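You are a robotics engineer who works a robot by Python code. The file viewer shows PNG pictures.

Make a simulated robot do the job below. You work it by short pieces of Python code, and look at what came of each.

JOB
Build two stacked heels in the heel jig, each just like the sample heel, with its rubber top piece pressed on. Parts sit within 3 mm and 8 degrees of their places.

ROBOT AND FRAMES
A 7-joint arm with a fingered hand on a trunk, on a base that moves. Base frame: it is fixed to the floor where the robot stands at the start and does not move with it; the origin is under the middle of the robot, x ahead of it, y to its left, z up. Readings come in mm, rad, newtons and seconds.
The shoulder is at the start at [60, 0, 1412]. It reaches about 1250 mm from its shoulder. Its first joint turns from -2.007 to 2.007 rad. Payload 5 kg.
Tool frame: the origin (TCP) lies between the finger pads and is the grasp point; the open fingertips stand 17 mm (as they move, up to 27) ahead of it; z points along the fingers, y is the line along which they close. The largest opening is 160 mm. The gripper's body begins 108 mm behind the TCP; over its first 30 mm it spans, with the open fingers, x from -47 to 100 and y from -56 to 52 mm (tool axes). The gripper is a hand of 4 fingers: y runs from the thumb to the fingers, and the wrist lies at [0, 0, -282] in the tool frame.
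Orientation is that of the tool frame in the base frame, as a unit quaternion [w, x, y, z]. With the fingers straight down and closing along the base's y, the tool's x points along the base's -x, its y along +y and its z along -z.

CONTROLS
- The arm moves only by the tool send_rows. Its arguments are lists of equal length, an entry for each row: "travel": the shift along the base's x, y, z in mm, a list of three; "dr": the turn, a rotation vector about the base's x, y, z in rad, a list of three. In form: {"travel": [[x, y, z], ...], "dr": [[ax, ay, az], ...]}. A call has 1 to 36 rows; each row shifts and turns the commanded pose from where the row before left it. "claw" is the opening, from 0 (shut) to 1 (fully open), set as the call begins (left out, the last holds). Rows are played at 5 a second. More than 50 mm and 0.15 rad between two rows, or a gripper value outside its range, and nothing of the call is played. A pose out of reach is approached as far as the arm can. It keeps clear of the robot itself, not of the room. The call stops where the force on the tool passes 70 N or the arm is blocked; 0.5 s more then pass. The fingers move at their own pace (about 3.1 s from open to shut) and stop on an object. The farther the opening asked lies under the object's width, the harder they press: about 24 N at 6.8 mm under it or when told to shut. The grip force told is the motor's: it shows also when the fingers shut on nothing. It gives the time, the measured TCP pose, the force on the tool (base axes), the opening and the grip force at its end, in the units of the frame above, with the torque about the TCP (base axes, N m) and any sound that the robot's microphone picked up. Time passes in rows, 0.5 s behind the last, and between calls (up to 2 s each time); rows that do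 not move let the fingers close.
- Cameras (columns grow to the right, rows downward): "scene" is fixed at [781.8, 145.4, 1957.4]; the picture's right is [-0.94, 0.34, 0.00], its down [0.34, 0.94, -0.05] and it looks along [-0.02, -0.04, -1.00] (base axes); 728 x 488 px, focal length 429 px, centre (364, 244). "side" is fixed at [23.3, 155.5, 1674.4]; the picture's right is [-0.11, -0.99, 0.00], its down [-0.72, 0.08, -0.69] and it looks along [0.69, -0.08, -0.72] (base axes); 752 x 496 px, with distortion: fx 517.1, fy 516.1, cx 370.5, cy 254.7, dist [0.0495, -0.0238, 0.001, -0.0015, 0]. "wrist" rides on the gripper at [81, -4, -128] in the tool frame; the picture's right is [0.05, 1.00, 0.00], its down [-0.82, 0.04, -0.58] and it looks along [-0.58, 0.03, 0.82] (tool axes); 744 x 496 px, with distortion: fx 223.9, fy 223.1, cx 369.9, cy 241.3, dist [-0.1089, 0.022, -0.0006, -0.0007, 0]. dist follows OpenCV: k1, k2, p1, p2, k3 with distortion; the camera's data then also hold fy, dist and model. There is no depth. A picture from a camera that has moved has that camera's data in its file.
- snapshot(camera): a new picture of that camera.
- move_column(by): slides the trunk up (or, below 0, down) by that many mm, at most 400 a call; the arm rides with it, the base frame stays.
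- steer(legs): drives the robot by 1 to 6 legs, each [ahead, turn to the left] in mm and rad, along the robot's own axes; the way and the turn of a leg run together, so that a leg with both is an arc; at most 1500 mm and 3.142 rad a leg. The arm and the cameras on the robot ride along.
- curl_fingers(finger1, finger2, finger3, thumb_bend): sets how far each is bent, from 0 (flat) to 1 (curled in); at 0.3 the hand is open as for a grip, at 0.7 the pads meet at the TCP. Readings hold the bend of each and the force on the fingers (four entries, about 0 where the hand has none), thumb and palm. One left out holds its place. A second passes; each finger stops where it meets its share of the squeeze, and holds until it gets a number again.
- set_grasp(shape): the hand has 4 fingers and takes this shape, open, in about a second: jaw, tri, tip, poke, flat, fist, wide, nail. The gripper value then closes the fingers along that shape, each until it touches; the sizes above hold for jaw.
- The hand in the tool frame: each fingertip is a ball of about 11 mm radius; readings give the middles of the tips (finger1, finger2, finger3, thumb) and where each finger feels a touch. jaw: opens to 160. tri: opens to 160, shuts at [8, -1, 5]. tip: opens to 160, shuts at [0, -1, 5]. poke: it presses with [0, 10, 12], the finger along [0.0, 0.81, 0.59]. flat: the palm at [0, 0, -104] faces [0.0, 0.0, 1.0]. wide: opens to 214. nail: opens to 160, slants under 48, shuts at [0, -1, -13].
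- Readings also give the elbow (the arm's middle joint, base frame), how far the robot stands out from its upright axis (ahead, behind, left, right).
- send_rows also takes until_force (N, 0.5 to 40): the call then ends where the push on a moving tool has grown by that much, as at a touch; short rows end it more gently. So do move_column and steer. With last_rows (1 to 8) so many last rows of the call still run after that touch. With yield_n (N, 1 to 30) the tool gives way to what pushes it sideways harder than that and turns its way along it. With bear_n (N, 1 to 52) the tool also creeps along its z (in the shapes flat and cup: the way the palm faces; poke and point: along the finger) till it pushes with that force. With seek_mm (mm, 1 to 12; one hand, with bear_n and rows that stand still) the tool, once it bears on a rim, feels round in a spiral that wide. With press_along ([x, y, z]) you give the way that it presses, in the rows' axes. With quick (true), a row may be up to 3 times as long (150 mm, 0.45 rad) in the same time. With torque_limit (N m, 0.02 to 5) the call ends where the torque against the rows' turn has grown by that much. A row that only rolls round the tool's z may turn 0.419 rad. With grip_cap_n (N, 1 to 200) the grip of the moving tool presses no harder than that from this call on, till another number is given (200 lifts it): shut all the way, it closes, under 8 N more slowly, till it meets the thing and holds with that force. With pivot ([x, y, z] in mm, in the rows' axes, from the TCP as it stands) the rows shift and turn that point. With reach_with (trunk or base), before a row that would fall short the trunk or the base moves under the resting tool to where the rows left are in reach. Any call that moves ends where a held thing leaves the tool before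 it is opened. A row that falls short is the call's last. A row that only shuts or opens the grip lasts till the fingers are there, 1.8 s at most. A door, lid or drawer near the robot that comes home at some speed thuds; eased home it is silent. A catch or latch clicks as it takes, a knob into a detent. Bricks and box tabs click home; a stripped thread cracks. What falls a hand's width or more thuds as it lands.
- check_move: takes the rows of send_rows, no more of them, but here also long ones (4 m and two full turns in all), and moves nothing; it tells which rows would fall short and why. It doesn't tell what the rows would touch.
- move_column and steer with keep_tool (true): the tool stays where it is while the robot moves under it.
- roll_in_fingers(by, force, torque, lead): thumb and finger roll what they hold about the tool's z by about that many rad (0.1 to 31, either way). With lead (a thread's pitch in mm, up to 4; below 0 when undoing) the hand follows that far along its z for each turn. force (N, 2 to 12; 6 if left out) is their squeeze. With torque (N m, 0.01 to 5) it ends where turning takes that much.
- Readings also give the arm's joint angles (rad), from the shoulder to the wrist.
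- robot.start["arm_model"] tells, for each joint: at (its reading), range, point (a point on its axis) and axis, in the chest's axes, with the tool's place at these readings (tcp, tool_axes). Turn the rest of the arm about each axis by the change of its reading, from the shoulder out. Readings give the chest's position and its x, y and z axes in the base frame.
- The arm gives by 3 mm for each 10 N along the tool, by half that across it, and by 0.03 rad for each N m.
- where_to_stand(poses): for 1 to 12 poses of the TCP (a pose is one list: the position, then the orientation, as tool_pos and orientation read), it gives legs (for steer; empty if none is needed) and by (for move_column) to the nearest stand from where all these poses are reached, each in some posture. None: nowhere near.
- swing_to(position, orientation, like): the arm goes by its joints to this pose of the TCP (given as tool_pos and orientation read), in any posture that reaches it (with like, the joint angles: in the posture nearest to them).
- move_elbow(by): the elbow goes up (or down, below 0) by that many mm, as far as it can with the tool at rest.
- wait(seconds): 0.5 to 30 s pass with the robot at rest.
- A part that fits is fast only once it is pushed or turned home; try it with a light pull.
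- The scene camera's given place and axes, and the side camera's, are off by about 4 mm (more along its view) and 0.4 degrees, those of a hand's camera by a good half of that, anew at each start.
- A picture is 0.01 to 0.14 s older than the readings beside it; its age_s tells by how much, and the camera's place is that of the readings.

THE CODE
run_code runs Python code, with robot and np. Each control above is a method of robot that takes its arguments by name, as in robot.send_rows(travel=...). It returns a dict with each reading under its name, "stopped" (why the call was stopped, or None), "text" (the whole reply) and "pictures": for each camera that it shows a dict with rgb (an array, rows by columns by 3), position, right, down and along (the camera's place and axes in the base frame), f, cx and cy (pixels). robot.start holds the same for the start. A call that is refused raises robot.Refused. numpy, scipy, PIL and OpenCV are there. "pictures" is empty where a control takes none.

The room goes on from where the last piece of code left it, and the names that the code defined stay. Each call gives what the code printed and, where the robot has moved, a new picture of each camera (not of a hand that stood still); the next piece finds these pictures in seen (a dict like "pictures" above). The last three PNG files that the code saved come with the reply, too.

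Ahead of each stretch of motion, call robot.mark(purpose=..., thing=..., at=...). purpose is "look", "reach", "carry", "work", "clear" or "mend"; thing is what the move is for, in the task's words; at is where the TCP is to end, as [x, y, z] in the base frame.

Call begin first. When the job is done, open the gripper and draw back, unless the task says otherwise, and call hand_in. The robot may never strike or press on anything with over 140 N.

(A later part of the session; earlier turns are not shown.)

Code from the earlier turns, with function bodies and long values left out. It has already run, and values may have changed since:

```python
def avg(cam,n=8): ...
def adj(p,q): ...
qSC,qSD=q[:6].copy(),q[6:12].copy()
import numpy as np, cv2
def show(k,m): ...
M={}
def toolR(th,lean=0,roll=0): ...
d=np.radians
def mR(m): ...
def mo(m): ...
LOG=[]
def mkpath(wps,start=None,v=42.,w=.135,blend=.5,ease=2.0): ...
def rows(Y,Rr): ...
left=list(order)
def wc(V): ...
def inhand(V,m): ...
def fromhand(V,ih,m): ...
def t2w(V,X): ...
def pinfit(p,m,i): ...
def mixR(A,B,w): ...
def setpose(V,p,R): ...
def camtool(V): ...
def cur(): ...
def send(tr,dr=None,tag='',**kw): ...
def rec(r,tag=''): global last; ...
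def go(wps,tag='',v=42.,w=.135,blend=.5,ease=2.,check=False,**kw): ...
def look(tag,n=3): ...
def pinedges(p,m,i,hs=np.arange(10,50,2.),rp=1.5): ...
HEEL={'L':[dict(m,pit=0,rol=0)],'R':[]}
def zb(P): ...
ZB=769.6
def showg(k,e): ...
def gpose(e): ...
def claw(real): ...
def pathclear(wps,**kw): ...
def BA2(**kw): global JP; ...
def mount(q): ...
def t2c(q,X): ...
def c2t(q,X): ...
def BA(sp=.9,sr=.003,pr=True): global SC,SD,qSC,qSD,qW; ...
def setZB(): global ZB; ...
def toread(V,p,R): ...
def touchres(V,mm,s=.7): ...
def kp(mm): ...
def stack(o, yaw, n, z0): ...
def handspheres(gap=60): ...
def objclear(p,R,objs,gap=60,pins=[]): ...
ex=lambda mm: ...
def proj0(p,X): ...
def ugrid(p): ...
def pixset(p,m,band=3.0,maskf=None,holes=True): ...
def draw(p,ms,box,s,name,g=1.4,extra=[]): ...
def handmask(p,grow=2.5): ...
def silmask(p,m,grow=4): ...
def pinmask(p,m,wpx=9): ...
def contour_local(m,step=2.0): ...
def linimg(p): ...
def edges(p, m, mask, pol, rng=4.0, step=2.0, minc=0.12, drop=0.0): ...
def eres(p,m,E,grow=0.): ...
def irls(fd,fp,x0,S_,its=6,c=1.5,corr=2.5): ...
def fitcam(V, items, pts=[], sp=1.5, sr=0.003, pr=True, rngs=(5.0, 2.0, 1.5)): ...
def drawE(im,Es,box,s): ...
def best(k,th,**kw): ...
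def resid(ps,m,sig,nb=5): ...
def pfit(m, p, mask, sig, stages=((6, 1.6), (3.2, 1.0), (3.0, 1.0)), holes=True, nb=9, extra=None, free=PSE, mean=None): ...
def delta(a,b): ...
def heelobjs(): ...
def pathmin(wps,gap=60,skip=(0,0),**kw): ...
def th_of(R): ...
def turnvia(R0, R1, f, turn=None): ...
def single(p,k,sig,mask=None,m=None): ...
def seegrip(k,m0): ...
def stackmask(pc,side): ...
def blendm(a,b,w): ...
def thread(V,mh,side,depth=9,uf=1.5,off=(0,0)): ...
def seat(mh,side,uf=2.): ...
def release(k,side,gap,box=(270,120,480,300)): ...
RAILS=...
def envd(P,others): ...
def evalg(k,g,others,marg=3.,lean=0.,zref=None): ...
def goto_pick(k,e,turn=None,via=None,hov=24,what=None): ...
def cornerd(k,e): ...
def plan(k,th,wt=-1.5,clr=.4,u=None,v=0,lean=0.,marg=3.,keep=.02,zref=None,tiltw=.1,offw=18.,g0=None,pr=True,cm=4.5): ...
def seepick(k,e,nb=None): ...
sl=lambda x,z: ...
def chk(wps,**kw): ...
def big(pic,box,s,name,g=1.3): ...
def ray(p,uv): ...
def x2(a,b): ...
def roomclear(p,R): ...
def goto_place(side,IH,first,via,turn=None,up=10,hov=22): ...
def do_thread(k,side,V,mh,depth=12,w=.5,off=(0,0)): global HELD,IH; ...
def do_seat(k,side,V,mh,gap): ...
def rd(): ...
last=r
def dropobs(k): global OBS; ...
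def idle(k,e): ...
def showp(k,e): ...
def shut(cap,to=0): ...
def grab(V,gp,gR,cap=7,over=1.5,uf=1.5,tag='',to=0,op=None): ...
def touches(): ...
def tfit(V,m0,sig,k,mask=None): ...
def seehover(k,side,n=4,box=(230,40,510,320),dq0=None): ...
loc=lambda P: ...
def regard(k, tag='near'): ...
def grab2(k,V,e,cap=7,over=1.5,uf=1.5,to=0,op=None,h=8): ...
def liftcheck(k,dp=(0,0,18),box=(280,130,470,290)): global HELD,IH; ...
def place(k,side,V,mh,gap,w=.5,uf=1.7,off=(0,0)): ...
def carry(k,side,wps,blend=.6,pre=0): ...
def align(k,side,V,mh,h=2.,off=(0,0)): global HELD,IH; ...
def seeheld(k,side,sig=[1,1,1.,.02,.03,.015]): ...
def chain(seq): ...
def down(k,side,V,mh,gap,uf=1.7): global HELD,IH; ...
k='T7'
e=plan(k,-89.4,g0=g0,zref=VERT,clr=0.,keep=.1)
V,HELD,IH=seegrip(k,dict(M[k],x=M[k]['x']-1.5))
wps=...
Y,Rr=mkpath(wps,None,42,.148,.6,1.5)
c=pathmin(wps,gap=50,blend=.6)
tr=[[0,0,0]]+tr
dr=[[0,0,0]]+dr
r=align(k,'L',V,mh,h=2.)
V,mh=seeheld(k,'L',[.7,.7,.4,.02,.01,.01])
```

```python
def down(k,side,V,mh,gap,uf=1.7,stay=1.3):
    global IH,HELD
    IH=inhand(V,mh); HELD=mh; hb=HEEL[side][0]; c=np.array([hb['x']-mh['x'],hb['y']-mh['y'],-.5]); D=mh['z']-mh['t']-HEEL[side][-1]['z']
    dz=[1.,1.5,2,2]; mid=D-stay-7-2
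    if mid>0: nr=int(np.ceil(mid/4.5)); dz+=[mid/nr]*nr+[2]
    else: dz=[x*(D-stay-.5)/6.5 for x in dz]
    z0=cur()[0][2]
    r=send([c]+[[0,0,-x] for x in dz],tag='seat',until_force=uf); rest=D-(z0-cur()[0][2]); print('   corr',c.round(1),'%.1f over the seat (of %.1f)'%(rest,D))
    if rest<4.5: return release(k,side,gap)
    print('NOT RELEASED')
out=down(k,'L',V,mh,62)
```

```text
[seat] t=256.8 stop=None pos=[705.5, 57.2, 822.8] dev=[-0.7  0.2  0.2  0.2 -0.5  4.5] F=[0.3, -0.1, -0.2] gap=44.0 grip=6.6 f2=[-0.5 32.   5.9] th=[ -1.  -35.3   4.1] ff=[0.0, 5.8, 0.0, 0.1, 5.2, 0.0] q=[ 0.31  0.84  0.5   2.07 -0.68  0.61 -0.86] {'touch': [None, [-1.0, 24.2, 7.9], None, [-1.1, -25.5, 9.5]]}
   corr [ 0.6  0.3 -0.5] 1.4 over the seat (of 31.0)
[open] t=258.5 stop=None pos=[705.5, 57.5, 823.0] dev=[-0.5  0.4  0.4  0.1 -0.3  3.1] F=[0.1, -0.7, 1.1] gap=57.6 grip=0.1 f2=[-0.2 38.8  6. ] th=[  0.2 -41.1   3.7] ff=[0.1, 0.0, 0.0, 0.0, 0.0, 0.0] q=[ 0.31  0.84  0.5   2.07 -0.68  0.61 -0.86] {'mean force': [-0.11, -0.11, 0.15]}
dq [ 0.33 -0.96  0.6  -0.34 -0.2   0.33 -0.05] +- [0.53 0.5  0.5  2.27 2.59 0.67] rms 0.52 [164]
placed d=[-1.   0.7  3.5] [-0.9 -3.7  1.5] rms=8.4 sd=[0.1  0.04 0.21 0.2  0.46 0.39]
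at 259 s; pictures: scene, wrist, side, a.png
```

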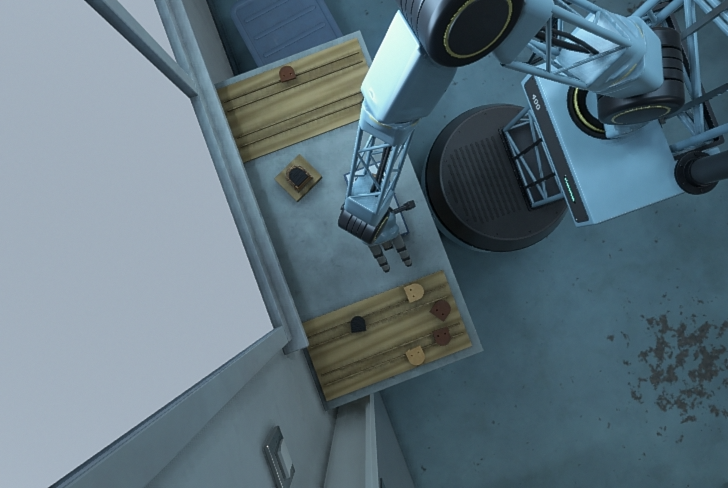

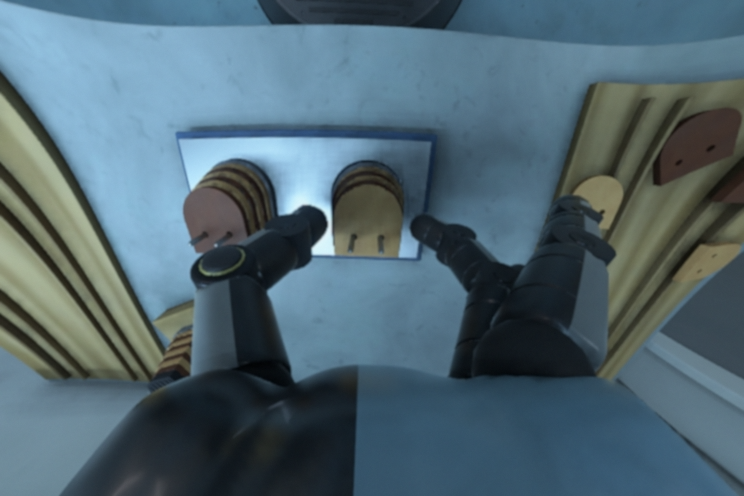

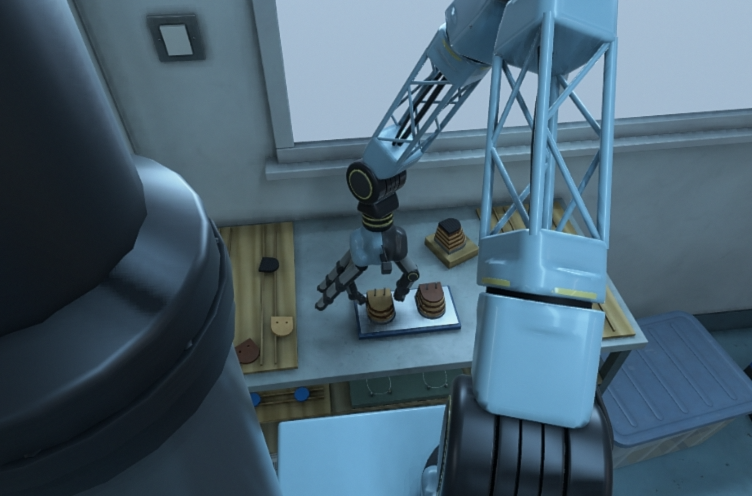

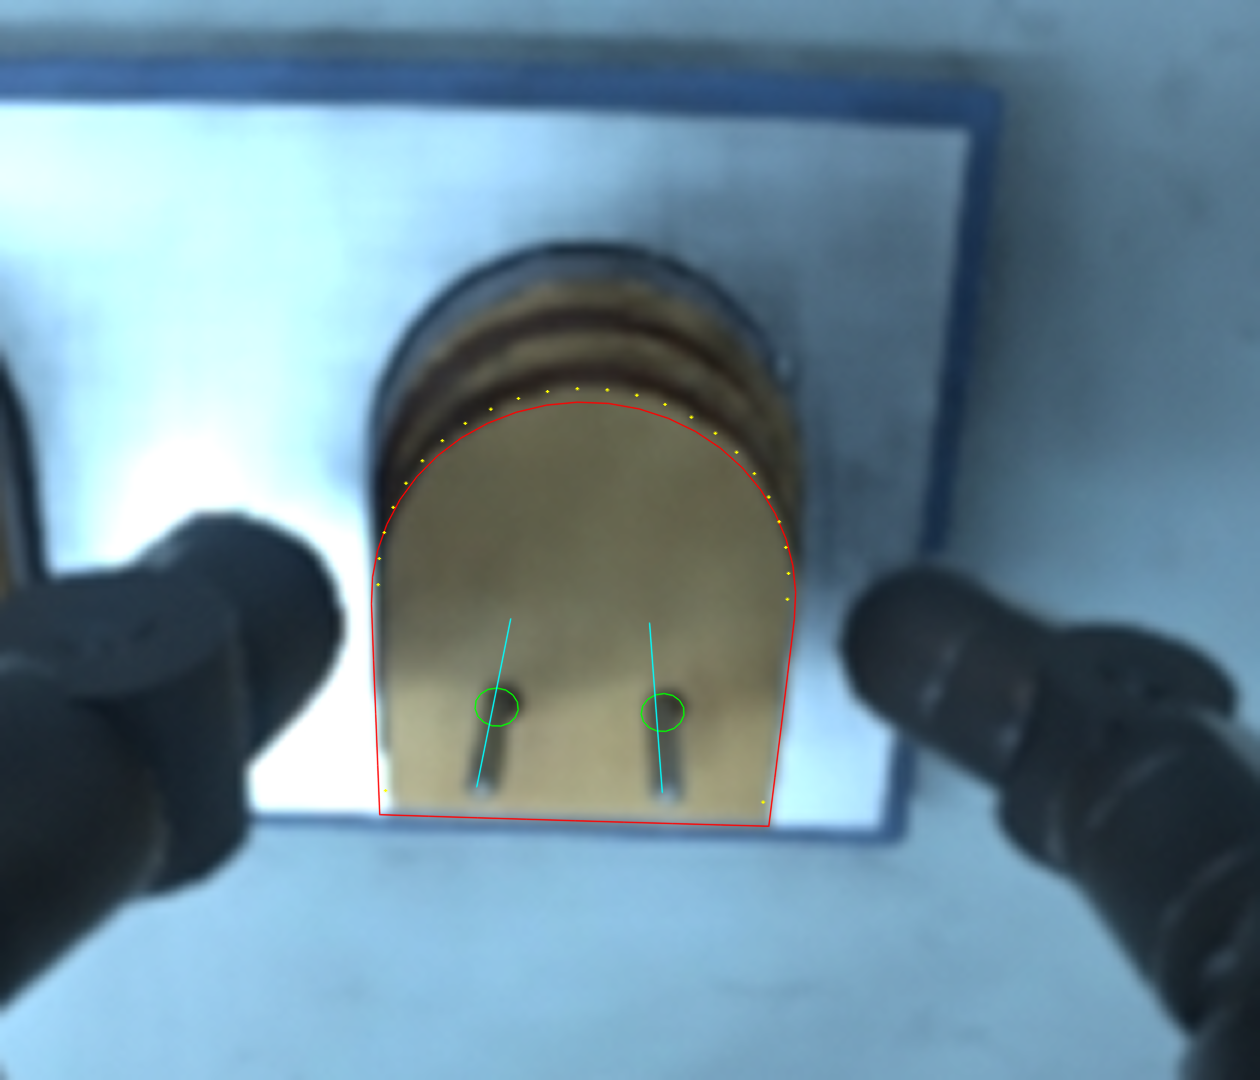

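```python
sd=adj(avg('side',6),qSD); draw(sd,HEEL['L'][-1:]+HEEL['R'][-1:],(350,270,470,335),10,'b.png',1.3)
k='B2'; show(k,M[k]); print(RAILS[:4],ZB)
def nailpose(m,th,mid=-3.6,hn=1.9):
    R=toolR(d(th)); c=mo(m)+mR(m)@np.array([m['L']/2-m['a'],0,0]); p=c-R[:,1]*mid; p[2]=ZB+18.4+hn; return p,R
gp,gR=nailpose(M[k],np.degrees(M[k]['yaw'])%360-90); print(gp,th_of(gR))
p,R=cur()
wps=[(np.r_[p[:2],866],R),(np.array([680,170,880.]),turnvia(R,gR,.45)),(np.array([640,300,862.]),turnvia(R,gR,.95)),(gp+[0,0,50],gR),(gp+[0,0,22],gR)]
c=pathmin(wps,gap=62,blend=.7); chk(wps,blend=.7); print(c.round().T)
```

```text
B2 x=638.9 y=341.6 z=775.0 W=46.9 L=50.7 a=15.8 t=5.9 yaw=-144.6 pit=-1.0 rol=0.9 e=1.00 rms=2.8 [0.4 0.5]
[np.float64(417.07394253056987), np.float64(388.7739425305699), np.float64(306.17394253056983), np.float64(277.9739425305699)] 769.0211700453808
[634.08 338.15 789.32] 125.42332022474106
rows 12 sample 158.0 heels [  6.  12.  21.  25. 198. 227. 233. 232.] 25.0 room 179.0
12 every row is in reach
fingertips at the last pose, as now bent (base frame): [[718.0, 434.0, 826.0], [666.0, 361.0, 806.0], [751.0, 384.0, 825.0], [601.0, 314.0, 808.0]]
[[158. 160. 171. 200. 237. 275. 315. 357. 400. 442. 470. 476. 475.]
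 [  6.  12.  21.  25.  39.  65.  93. 125. 161. 198. 227. 233. 232.]
 [180. 181. 186. 196. 207. 206. 202. 204. 209. 199. 185. 179. 179.]]
at 259 s; pictures: scene, wrist, side, b.png
```

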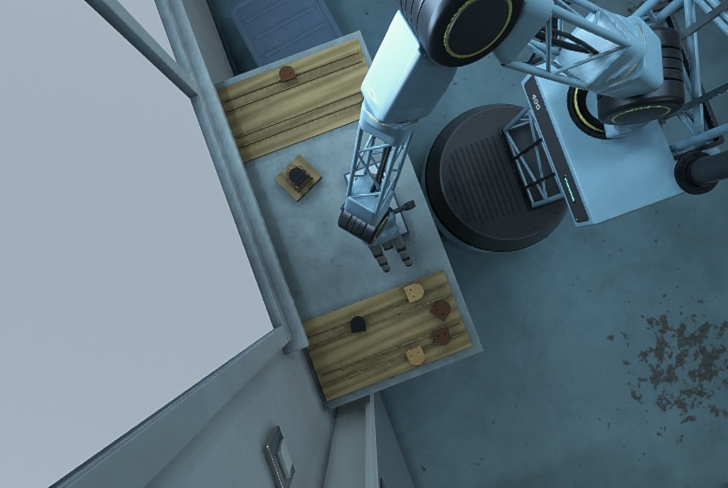

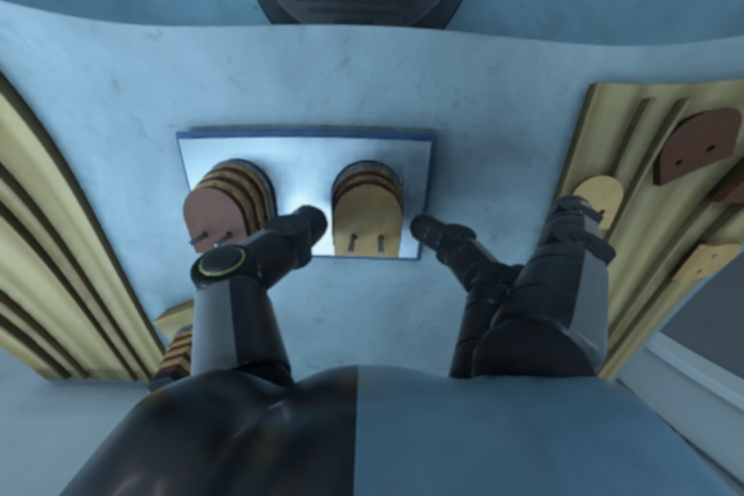

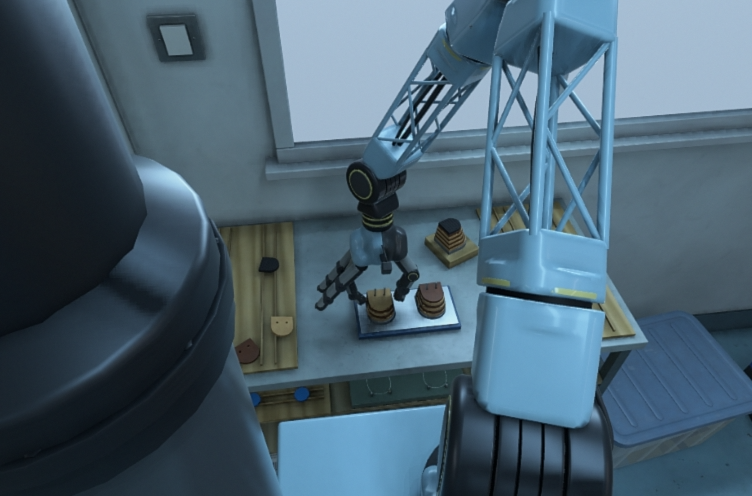

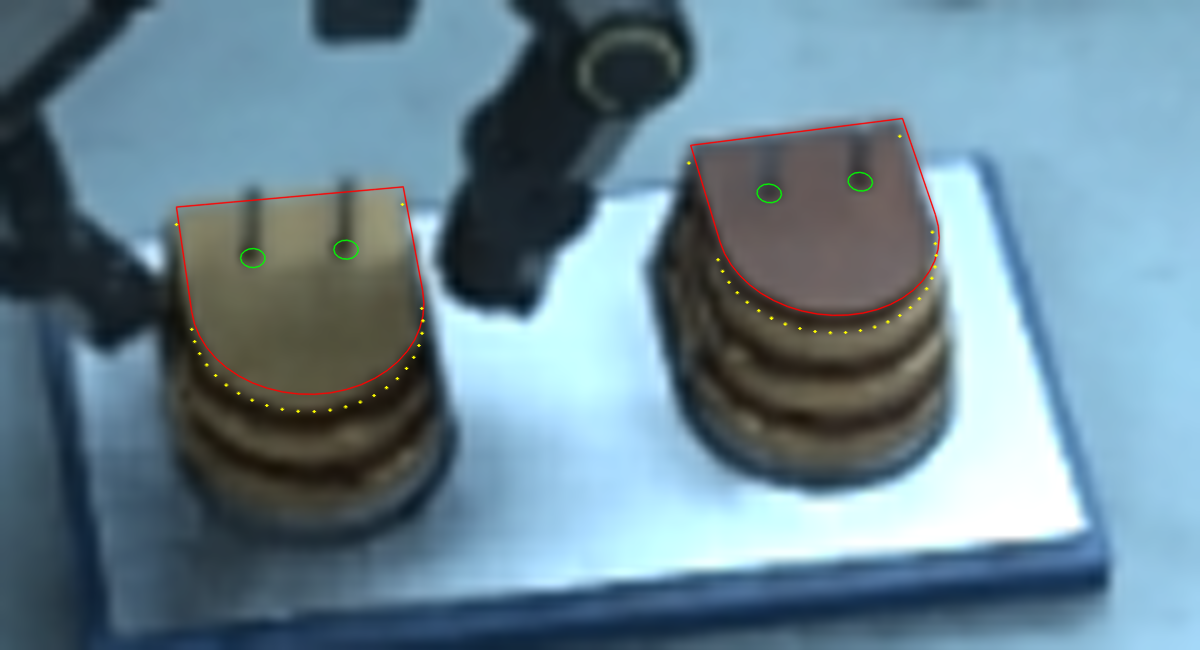

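```python
robot.mark(purpose='reach',thing='sixth lift (brown) for the left heel',at=gp.round().tolist())
r=go(wps,'to B2',blend=.7); R0_=list(RAILS); V=seepick(k,e); RAILS[:]=R0_; show(k,M[k])
```

```text
[to B2] t=261.4 stop=None pos=[634.0, 336.0, 811.8] dev=[-0.1 -2.1  0.5 -0.  -0.  -0.7] F=[-0.5, -0.5, 0.9] gap=57.7 grip=0.1 f2=[-0.3 40.1  6. ] th=[  0.2 -41.1   3.7] ff=[0.0, 0.0, 0.0, 0.0, 0.1, 0.0] q=[-0.45  0.78  0.26  2.09 -0.59  0.33  0.57] {}
B2 d=[0.1 1.4 1.1] [ 1.1 -3.   0.8] rms=3.7 sd=[0.13 0.17 0.44 0.32 0.53 0.55]
jig shift [-0.09  0.21 -0.15]
dq [ 0.33 -1.56 -0.02 -3.09  0.34  0.86] mount [ 0.22  1.18 -0.99]
ZB 769.0 B2 775.1
B2 x=639.0 y=342.0 z=775.1 W=46.9 L=50.7 a=15.8 t=5.9 yaw=-144.9 pit=-0.7 rol=0.6 e=1.00 rms=2.8 [0.4 0.5]
at 261 s; pictures: scene, wrist, side, a.png
```

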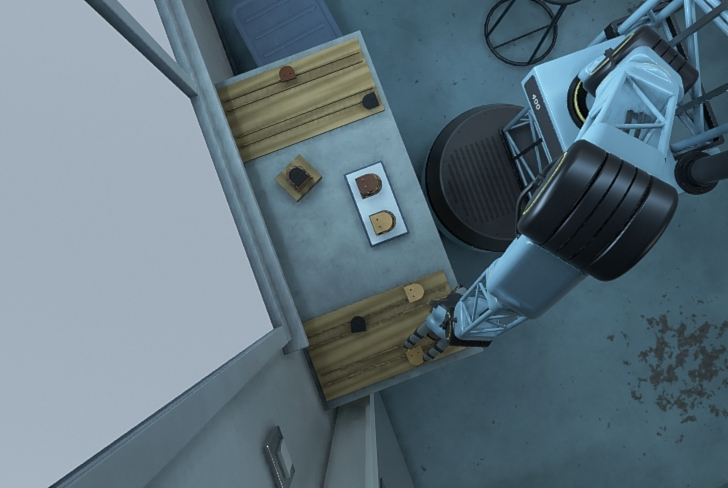

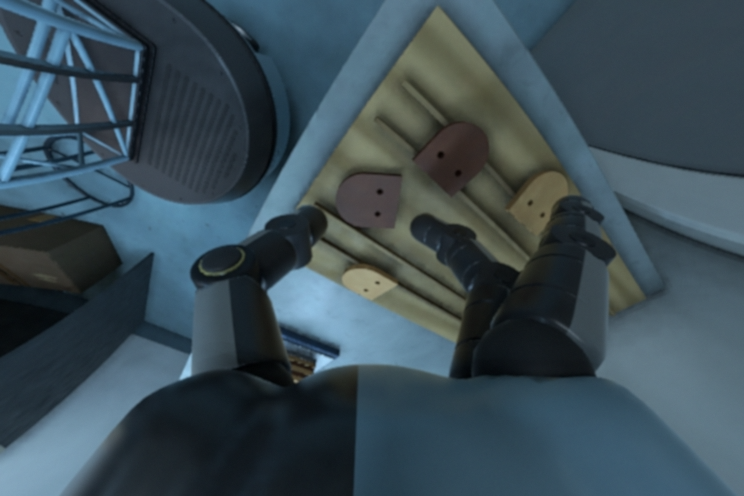

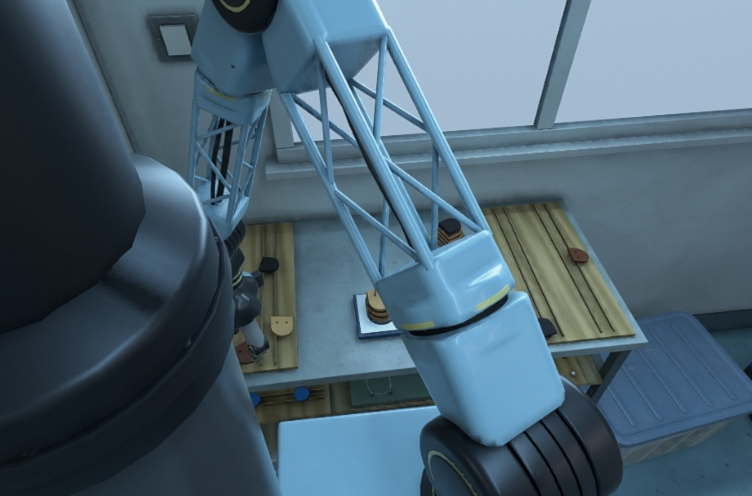

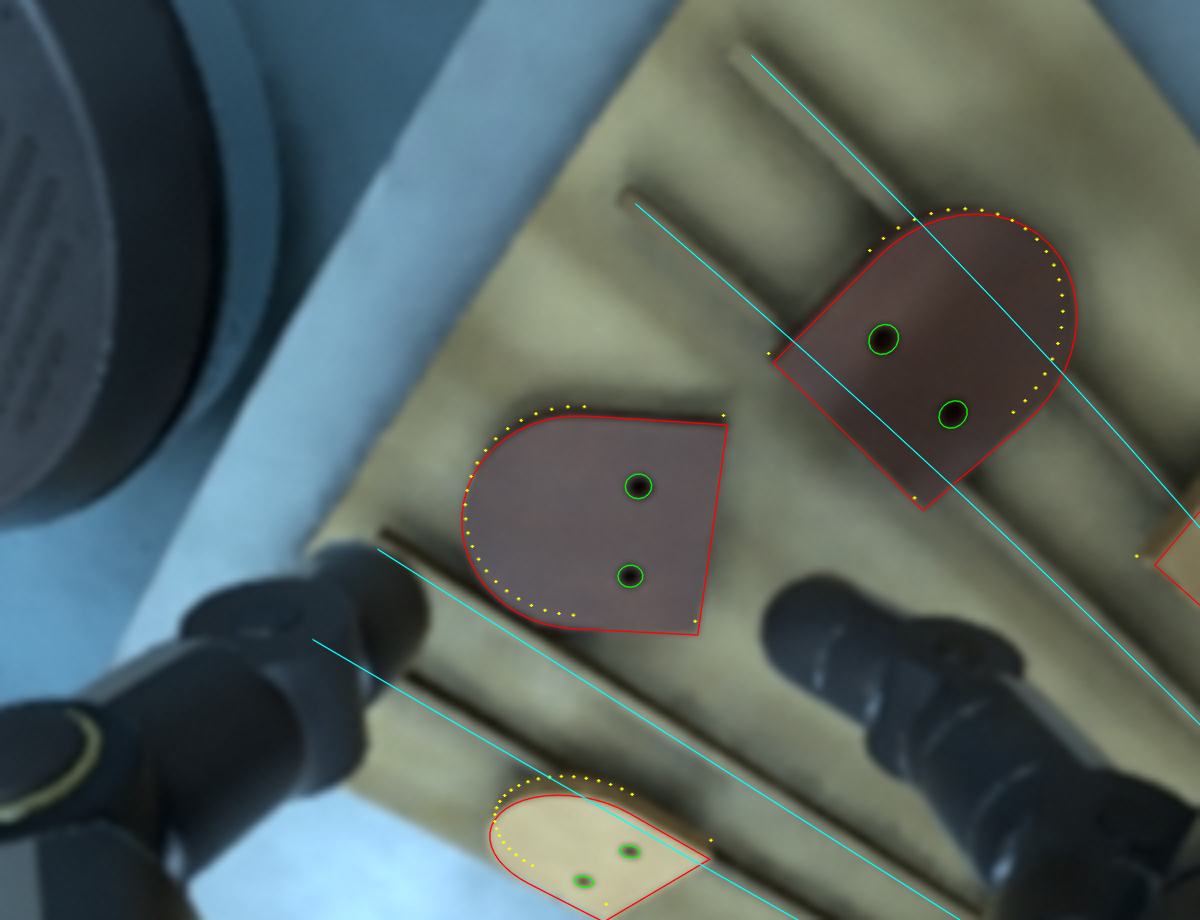

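```python
mB=dict(M[k],pit=0,rol=0); gp,gR=nailpose(mB,np.degrees(mB['yaw'])%360-90); gp=gp-mR(mB)[:,1]*2
tp,tR=toread(V,gp,gR)
r=go([(tp+[0,0,7],tR)],'near B2',v=6,ease=.3,claw=36/160)
V=regard(k); tp,tR=toread(V,gp,gR); print(tp-cur()[0]); pc=wc(V)
ft=np.array(last['fingertips']); ex_=[np.array([t2w(V,[x,ft[i][1]+o,18.4]) for x in(-7,7)]) for i,o in((1,-2.5),(3,-1.5))]
print([((q.mean(0)-mo(mB))@mR(mB)).round(1) for q in ex_], -mB['a'], mB['L']-mB['a'])
draw(pc,[M[k]],(290,150,450,280),7,'a.png',1.5,extra=ex_);
```

```text
[near B2] t=262.4 stop=None pos=[633.5, 342.8, 795.7] dev=[ 0.8  0.7 -0.5 -4.  -1.4 -1.9] F=[-0.2, -0.2, 0.7] gap=39.5 grip=0.0 f2=[ 0.1 29.8  6.5] th=[  0.  -32.5   3.4] ff=[0.0, 0.0, 0.1, 0.1, 0.0, 0.1] q=[-0.48  0.82  0.23  2.08 -0.59  0.31  0.59] {}
    B2 d=[ 0.3 -1.2  0.1] [-0.4 -0.   0.1] rms=1.4 sd=[0.1  0.11 0.28 0.18 0.25 0.23]
[-0.11 -1.46 -6.33]
[array([-22.3,  -3.1,   2.1]), array([39. , -3.1,  2.2])] -15.8 34.870000000000005
at 262 s; pictures: scene, wrist, side, a.png
```

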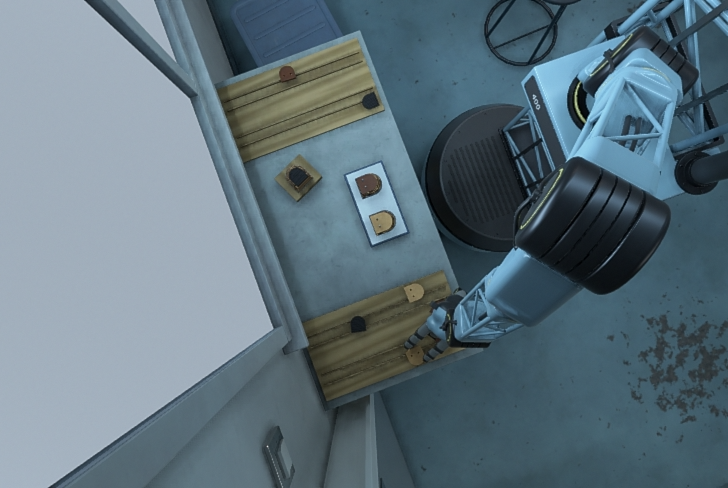

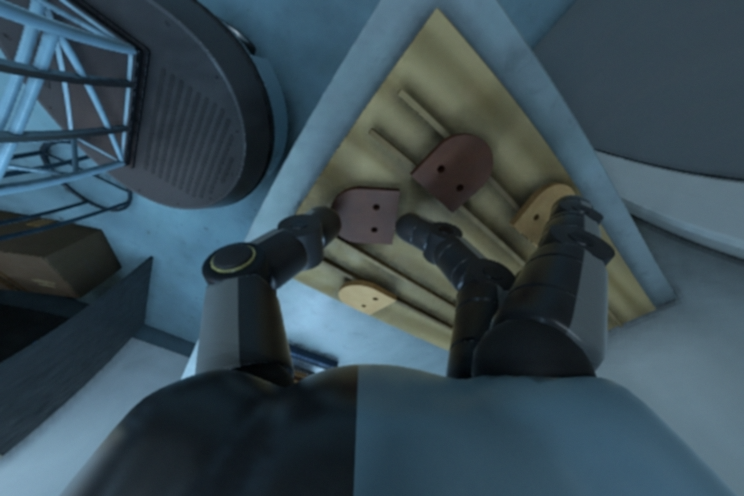

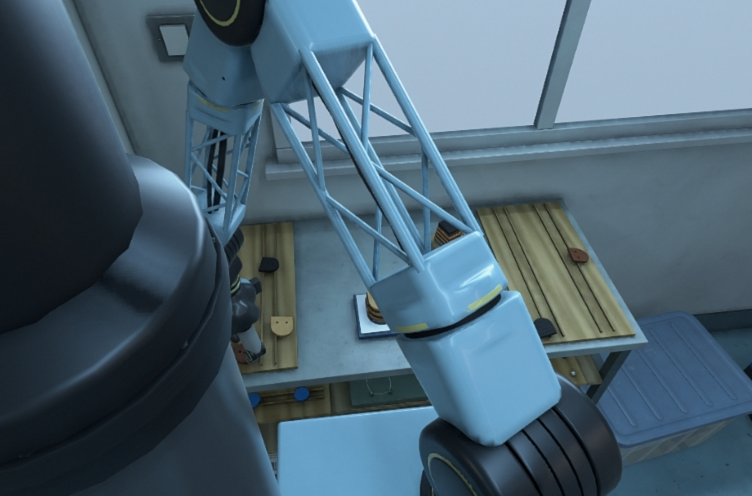

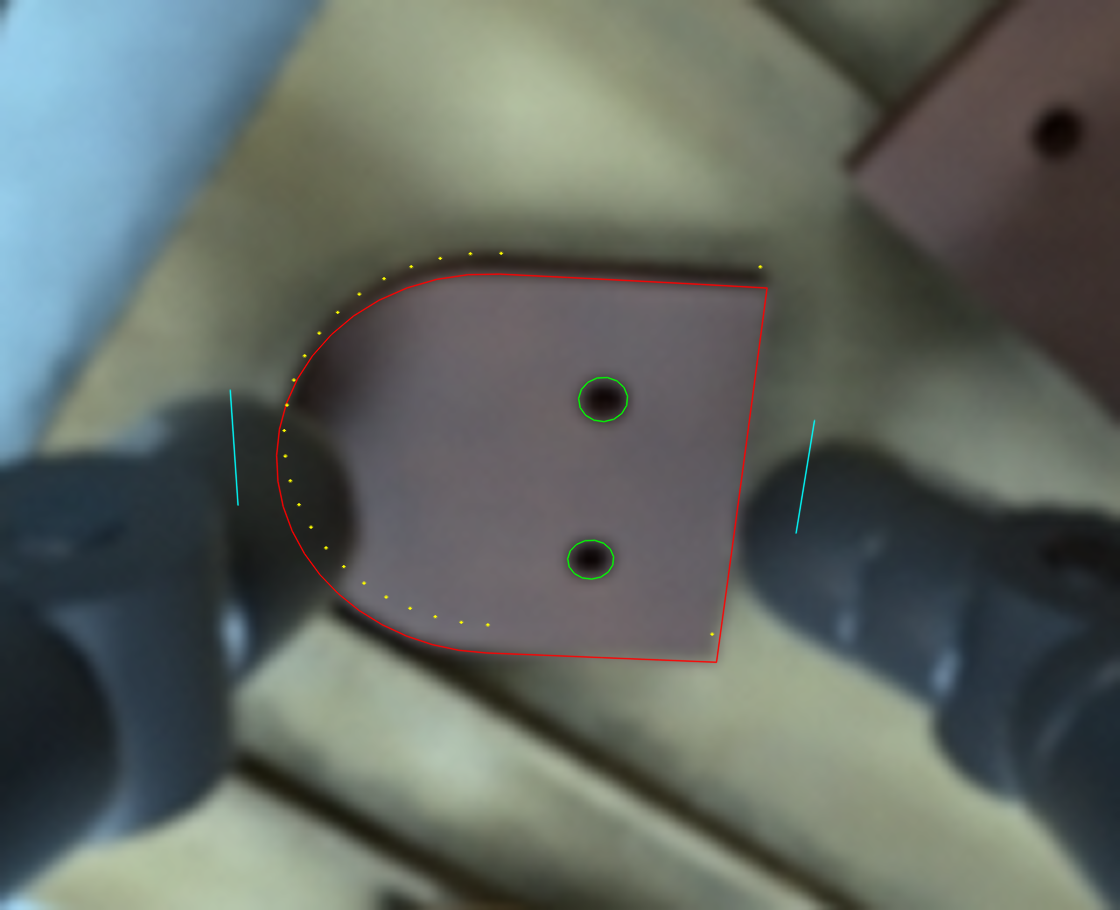

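```python
r=send([[-.1,-.9,-1.5],[0,0,-1.5],[0,0,-1.5],[0,0,-1.],[0,0,-1.],[0,0,-.8],[0,0,-.8],[0,0,-.8]],tag='down B2',until_force=1.2)
print(tp[2]-cur()[0][2])
```

```text
[down B2] t=264.0 stop=stopped in row 6: the force on the tool changed by as much a pos=[633.2, 342.1, 792.0] dev=[ 0.3  0.7  0.  -1.8 -0.9 -1.2] F=[0.4, 0.1, 1.0] gap=35.4 grip=0.0 f2=[-0.3 26.9  7.1] th=[  0.5 -30.1   4.1] ff=[0.1, 0.0, 0.0, 0.0, 1.0, 0.0] q=[-0.48  0.83  0.22  2.07 -0.59  0.3   0.59] {'touch': [None, None, None, [-0.2, -30.8, 16.1]]}
-2.6677487470018377
at 264 s; pictures: scene, wrist, side
```

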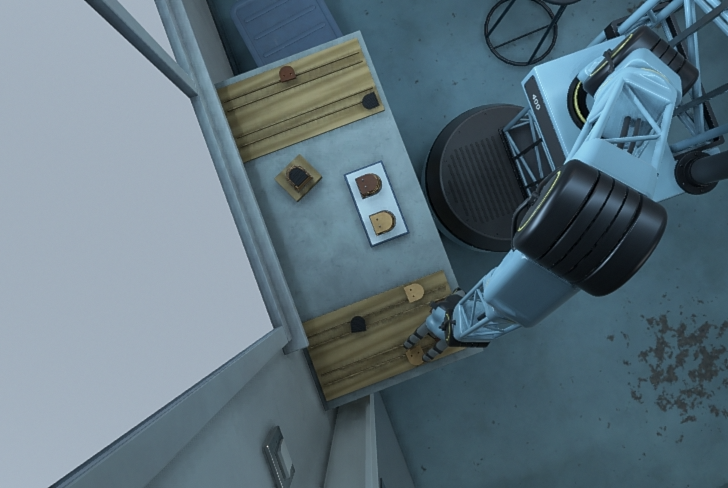

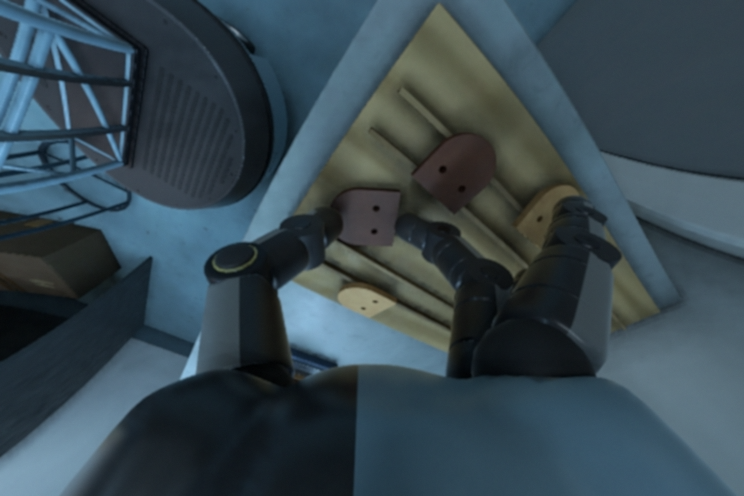

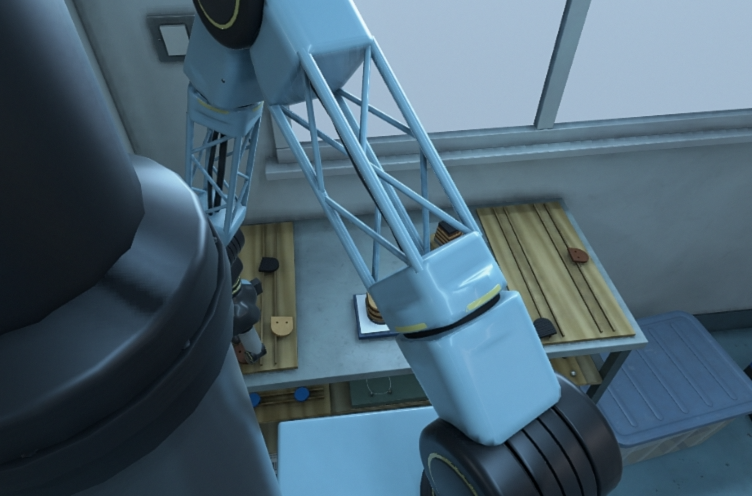

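```python
V=regard(k,'touch'); pc=wc(V); ft=np.array(last['fingertips']); lc=lambda X:((t2w(V,X)-mo(mB))@mR(mB)).round(1)
print('finger',lc(ft[1]),'thumb',lc(ft[3]),'touch',lc(last['touch'][3]),'ends',-mB['a'],round(mB['L']-mB['a'],1))
for t,r in LOG:
    if r.get('touch') and max(r['finger forces'])<3.0 and r['grip_force']<1:
        f=np.array(r['fingertips'])
        for i in(1,3):
            if r['touch'][i]: print(t,i,'centre',f[i],'touch',r['touch'][i],'out %.1f down %.1f'%(abs(r['touch'][i][1])-abs(f[i][1]),r['touch'][i][2]-f[i][2]),r['finger forces'][i if i==1 else 4])
big(V,(280,160,470,290),7,'a.png',2.2)
```

```text
B2 d=[-0.8  0.2  0.4] [-0.4 -0.   0.2] rms=1.4 sd=[0.1  0.11 0.27 0.16 0.25 0.22]
finger [-22.1  -1.9   9.4] thumb [34.9 -2.8 12.5] touch [35.7 -2.   0.5] ends -15.8 34.9
open 1 centre [ 0.3 50.5  6.6] touch [1.8, 51.3, 18.7] out 0.8 down 12.1 0.4
down T8 1 centre [ 0.3 41.   6.4] touch [8.4, 41.6, 13.7] out 0.6 down 7.3 0.7
open 1 centre [-0.3 46.7  6.1] touch [-1.4, 48.6, 19.2] out 1.9 down 13.1 2.1
down B4 1 centre [ 0.7 40.7  5.6] touch [-5.2, 39.4, 18.2] out -1.3 down 12.6 1.6
sidestep 1 centre [ 0.2 41.1  6.4] touch [-6.4, 39.5, 18.6] out -1.6 down 12.2 0.6
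down 1 centre [-0.1 38.5  6.8] touch [-7.4, 38.2, 14.5] out -0.3 down 7.7 2.0
down T1 3 centre [ -0.3 -44.4   3.7] touch [8.6, -49.2, 17.4] out 4.8 down 13.7 1.2
down T2 1 centre [-0.7 44.   5.7] touch [-6.5, 44.8, 18.2] out 0.8 down 12.5 0.9
down B6 3 centre [ -0.4 -42.2   3.8] touch [5.4, -48.8, 17.9] out 6.6 down 14.1 0.8
down T5 1 centre [ 0.3 44.6  7. ] touch [-2.5, 45.8, 18.2] out 1.2 down 11.2 2.3
down B7 3 centre [ -0.1 -43.6   4. ] touch [-1.5, -47.7, 18.2] out 4.1 down 14.2 0.6
down B8 1 centre [-0.4 38.5  5.9] touch [3.1, 37.1, 17.6] out -1.4 down 11.7 0.4
down B8 3 centre [ -0.4 -39.3   4.4] touch [3.1, -44.3, 19.1] out 5.0 down 14.7 0.9
down T3 3 centre [ -0.2 -38.8   4.4] touch [1.1, -42.2, 17.2] out 3.4 down 12.8 1.3
down B3 1 centre [-0.2 38.5  5.5] touch [-5.0, 38.3, 19.6] out -0.2 down 14.1 0.9
down 1 centre [ 0.2 37.8  5.5] touch [-0.8, 36.7, 17.6] out -1.1 down 12.1 0.8
down B2 3 centre [  0.5 -30.1   4.1] touch [-0.2, -30.8, 16.1] out 0.7 down 12.0 1.0
at 264 s; pictures: a.png
```

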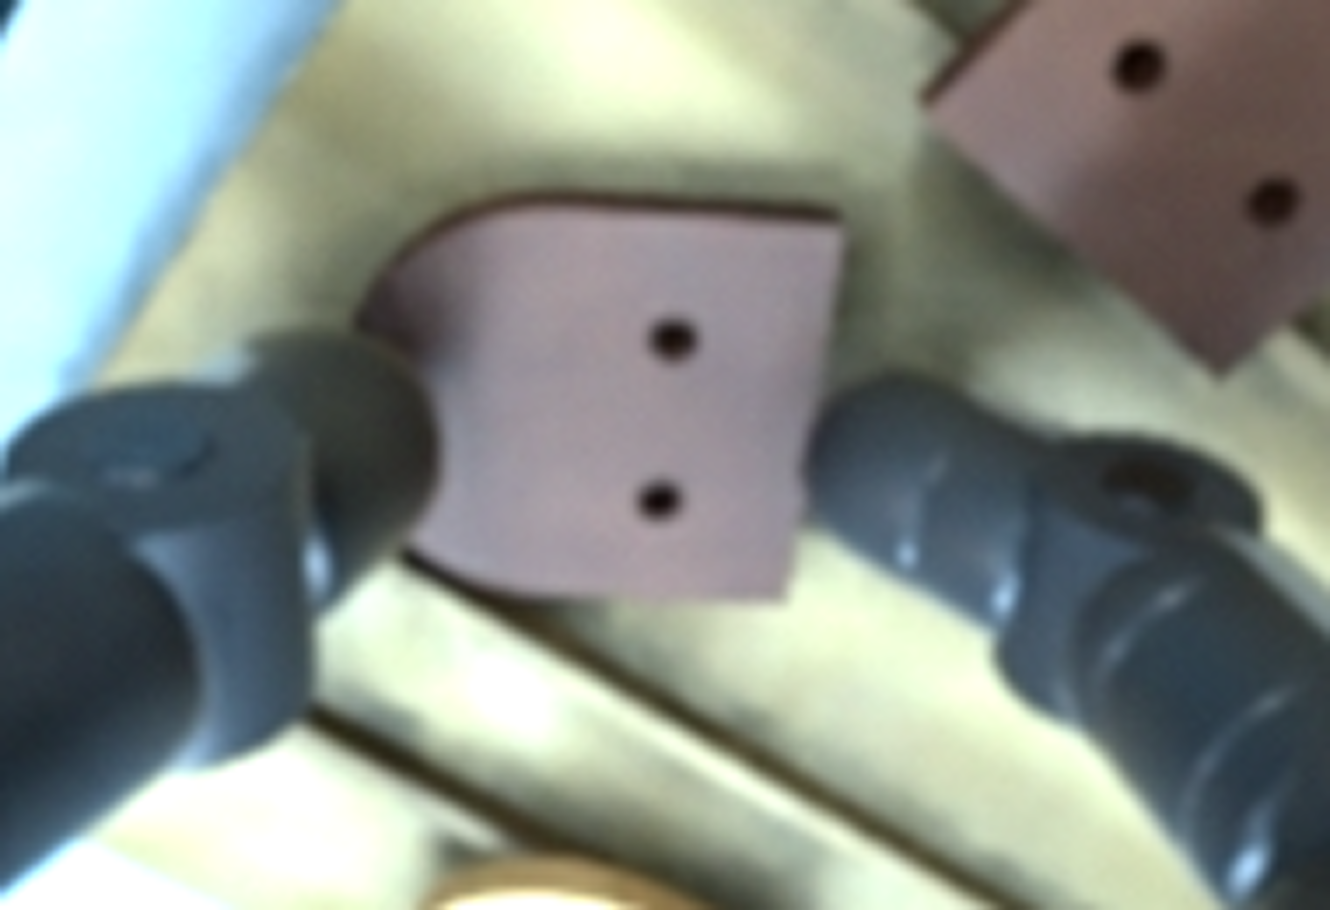

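```python
r=send([[0,0,0],[0,0,0],[0,0,-.8],[0,0,-.8],[0,0,-.7],[0,0,-.6],[0,0,-.6],[0,0,-.6]],tag='down B2',until_force=2.2,claw=40.5/160)
V=regard(k,'touch2'); ft=np.array(last['fingertips']); print('finger',lc(ft[1]),'thumb',lc(ft[3]),[lc(t) for t in last.get('touch',[]) if t])
```

```text
[down B2] t=265.7 stop=stopped in row 5: the force on the tool changed by as much a pos=[632.8, 341.8, 791.8] dev=[-0.1 -0.1  0.  -0.5 -0.5 -0.6] F=[-0.3, -0.1, 1.6] gap=40.5 grip=0.1 f2=[-0.7 29.7  5.8] th=[ -0.1 -34.2   3.5] ff=[0.0, 0.0, 0.0, 0.0, 1.3, 0.0] q=[-0.48  0.83  0.22  2.08 -0.59  0.3   0.59] {'touch': [None, None, None, [0.4, -34.0, 16.0]]}
    B2 d=[-3.2 -1.4  0.2] [0.3 0.  0.1] rms=1.4 sd=[0.1  0.12 0.29 0.17 0.26 0.23]
finger [-28.2  -0.9  10.3] thumb [35.6 -1.7 12.7] [array([35.5, -2.1,  0.2])]
at 266 s; pictures: scene, wrist, side
```

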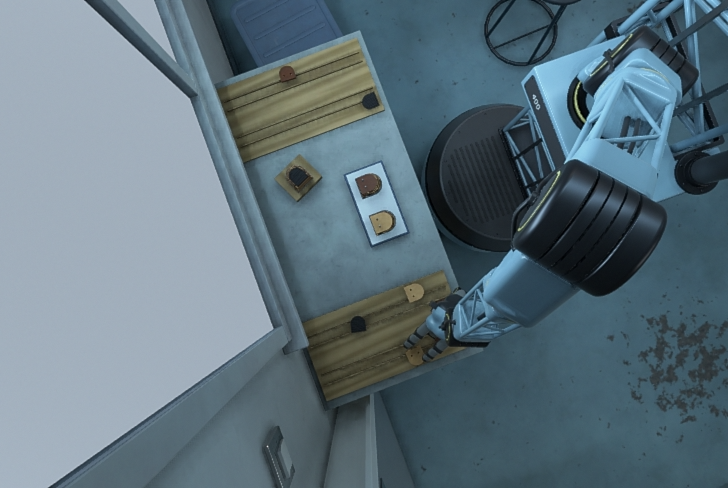

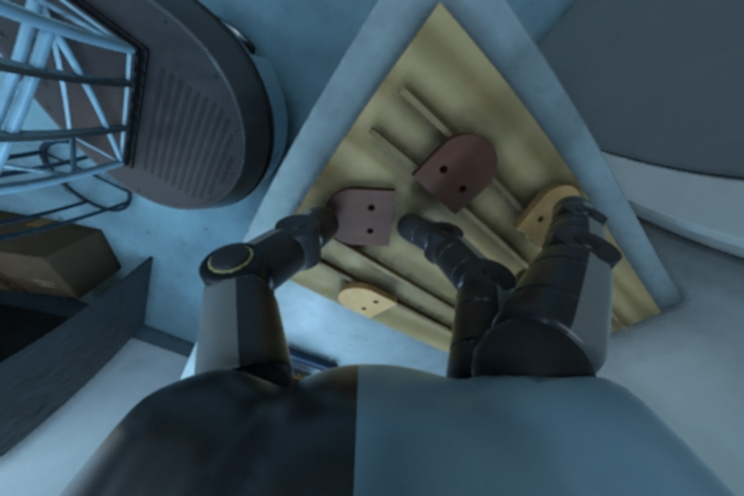

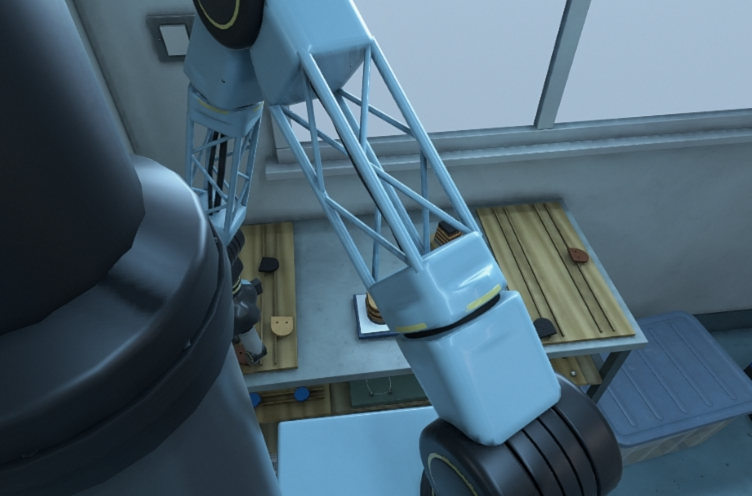

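```python
import inspect
print(cur())
print(left)
for k_ in left: print(k_, np.round(M[k_],3))
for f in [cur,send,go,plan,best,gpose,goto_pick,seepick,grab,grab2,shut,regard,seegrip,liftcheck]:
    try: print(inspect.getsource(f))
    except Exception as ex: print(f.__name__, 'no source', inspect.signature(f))
```

```text
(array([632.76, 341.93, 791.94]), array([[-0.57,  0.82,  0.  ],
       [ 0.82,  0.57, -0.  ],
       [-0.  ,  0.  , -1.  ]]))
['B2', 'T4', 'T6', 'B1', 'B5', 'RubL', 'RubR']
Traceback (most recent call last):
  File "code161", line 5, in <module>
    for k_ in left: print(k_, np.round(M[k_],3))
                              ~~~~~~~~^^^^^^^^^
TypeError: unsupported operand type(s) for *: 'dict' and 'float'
at 266 s; pictures: none, as the robot has not moved
```

```python
w_=avg('wrist',4); s_=avg('side',4); c_=avg('scene',4)
from PIL import Image
Image.fromarray(np.clip(w_['rgb'] if 'rgb' in w_ else w_['flt'],0,255).astype(np.uint8)).resize((1488,992),Image.LANCZOS).save('a.png')
Image.fromarray(np.clip(s_['rgb'],0,255).astype(np.uint8)).resize((1504,992),Image.LANCZOS).save('b.png')
Image.fromarray(np.clip(c_['rgb'],0,255).astype(np.uint8)).resize((1456,976),Image.LANCZOS).save('c.png')
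print(RAILS, ZB)
print(rd())
```

```text
[np.float64(417.07394253056987), np.float64(388.7739425305699), np.float64(306.17394253056983), np.float64(277.9739425305699), np.float64(-286.2564573534605), np.float64(-314.45645735346045), np.float64(-396.15645735346044), np.float64(-424.4564573534605)] 769.02869951328
{'t': None, 'tool_pos': None, 'force': None, 'finger_gap': None, 'grip_force': None, 'finger forces': None, 'touch': None, 'fingertips': None}
{'stopped': None, 'text': 'taken', 'taken': '', 'pictures': {'wrist': {'position': array([582.6, 406.4, 920.5]), 'right': array([ 0.79,  0.61, -0.  ]), 'down': array([ 0.5 , -0.64,  0.58]), 'along': array([ 0.36, -0.46, -0.81]), 'f': 223.9, 'cx': 369.9, 'cy': 241.3, 'fy': 223.1, 'dist': array([-0.11,  0.02, -0.  , -0.  ,  0.  ]), 'model': 'radial', 'age_s': 0.113, 'rgb': array([[[ 61,  93, 116],
        [ 64,  98, 121],
        [ 68, 104, 127],
        ...,
        [ 55,  71,  82],
        [ 56,  70,  83],
        [ 54,  69,  82]],

       [[ 57,  90, 112],
        [ 58,  91, 114],
        [ 61,  96, 119],
        ...,
        [ 55,  71,  82],
        [ 55,  69,  82],
        [ 55,  69,  82]],

       [[ 56,  89, 111],
        [ 55,  88, 111],
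        [ 56,  89, 112],
        ...,
        [ 55,  70,  81],
        [ 55,  70,  82],
        [ 55,  70,  82]],

       ...,

       [[141, 175, 199],
        [141, 175, 199],
        [140, 175, 198],
        ...,
        [ 99, 123, 136],
        [ 98, 122, 135],
        [ 99, 123, 136]],

       [[140, 174, 198],
        [141, 175, 199],
        [141, 175, 199],
        ...,
        [100, 124, 137],
        [ 99, 123, 136],
        [ 98, 123, 136]],

       [[140, 174, 199],
        [140, 175, 199],
        [141, 174, 199],
        ...,
        [ 99, 124, 137],
        [ 98, 123, 136],
        [ 99, 123, 137]]], shape=(496, 744, 3), dtype=uint8)}}}
at 266 s; pictures: a.png, b.png, c.png
```

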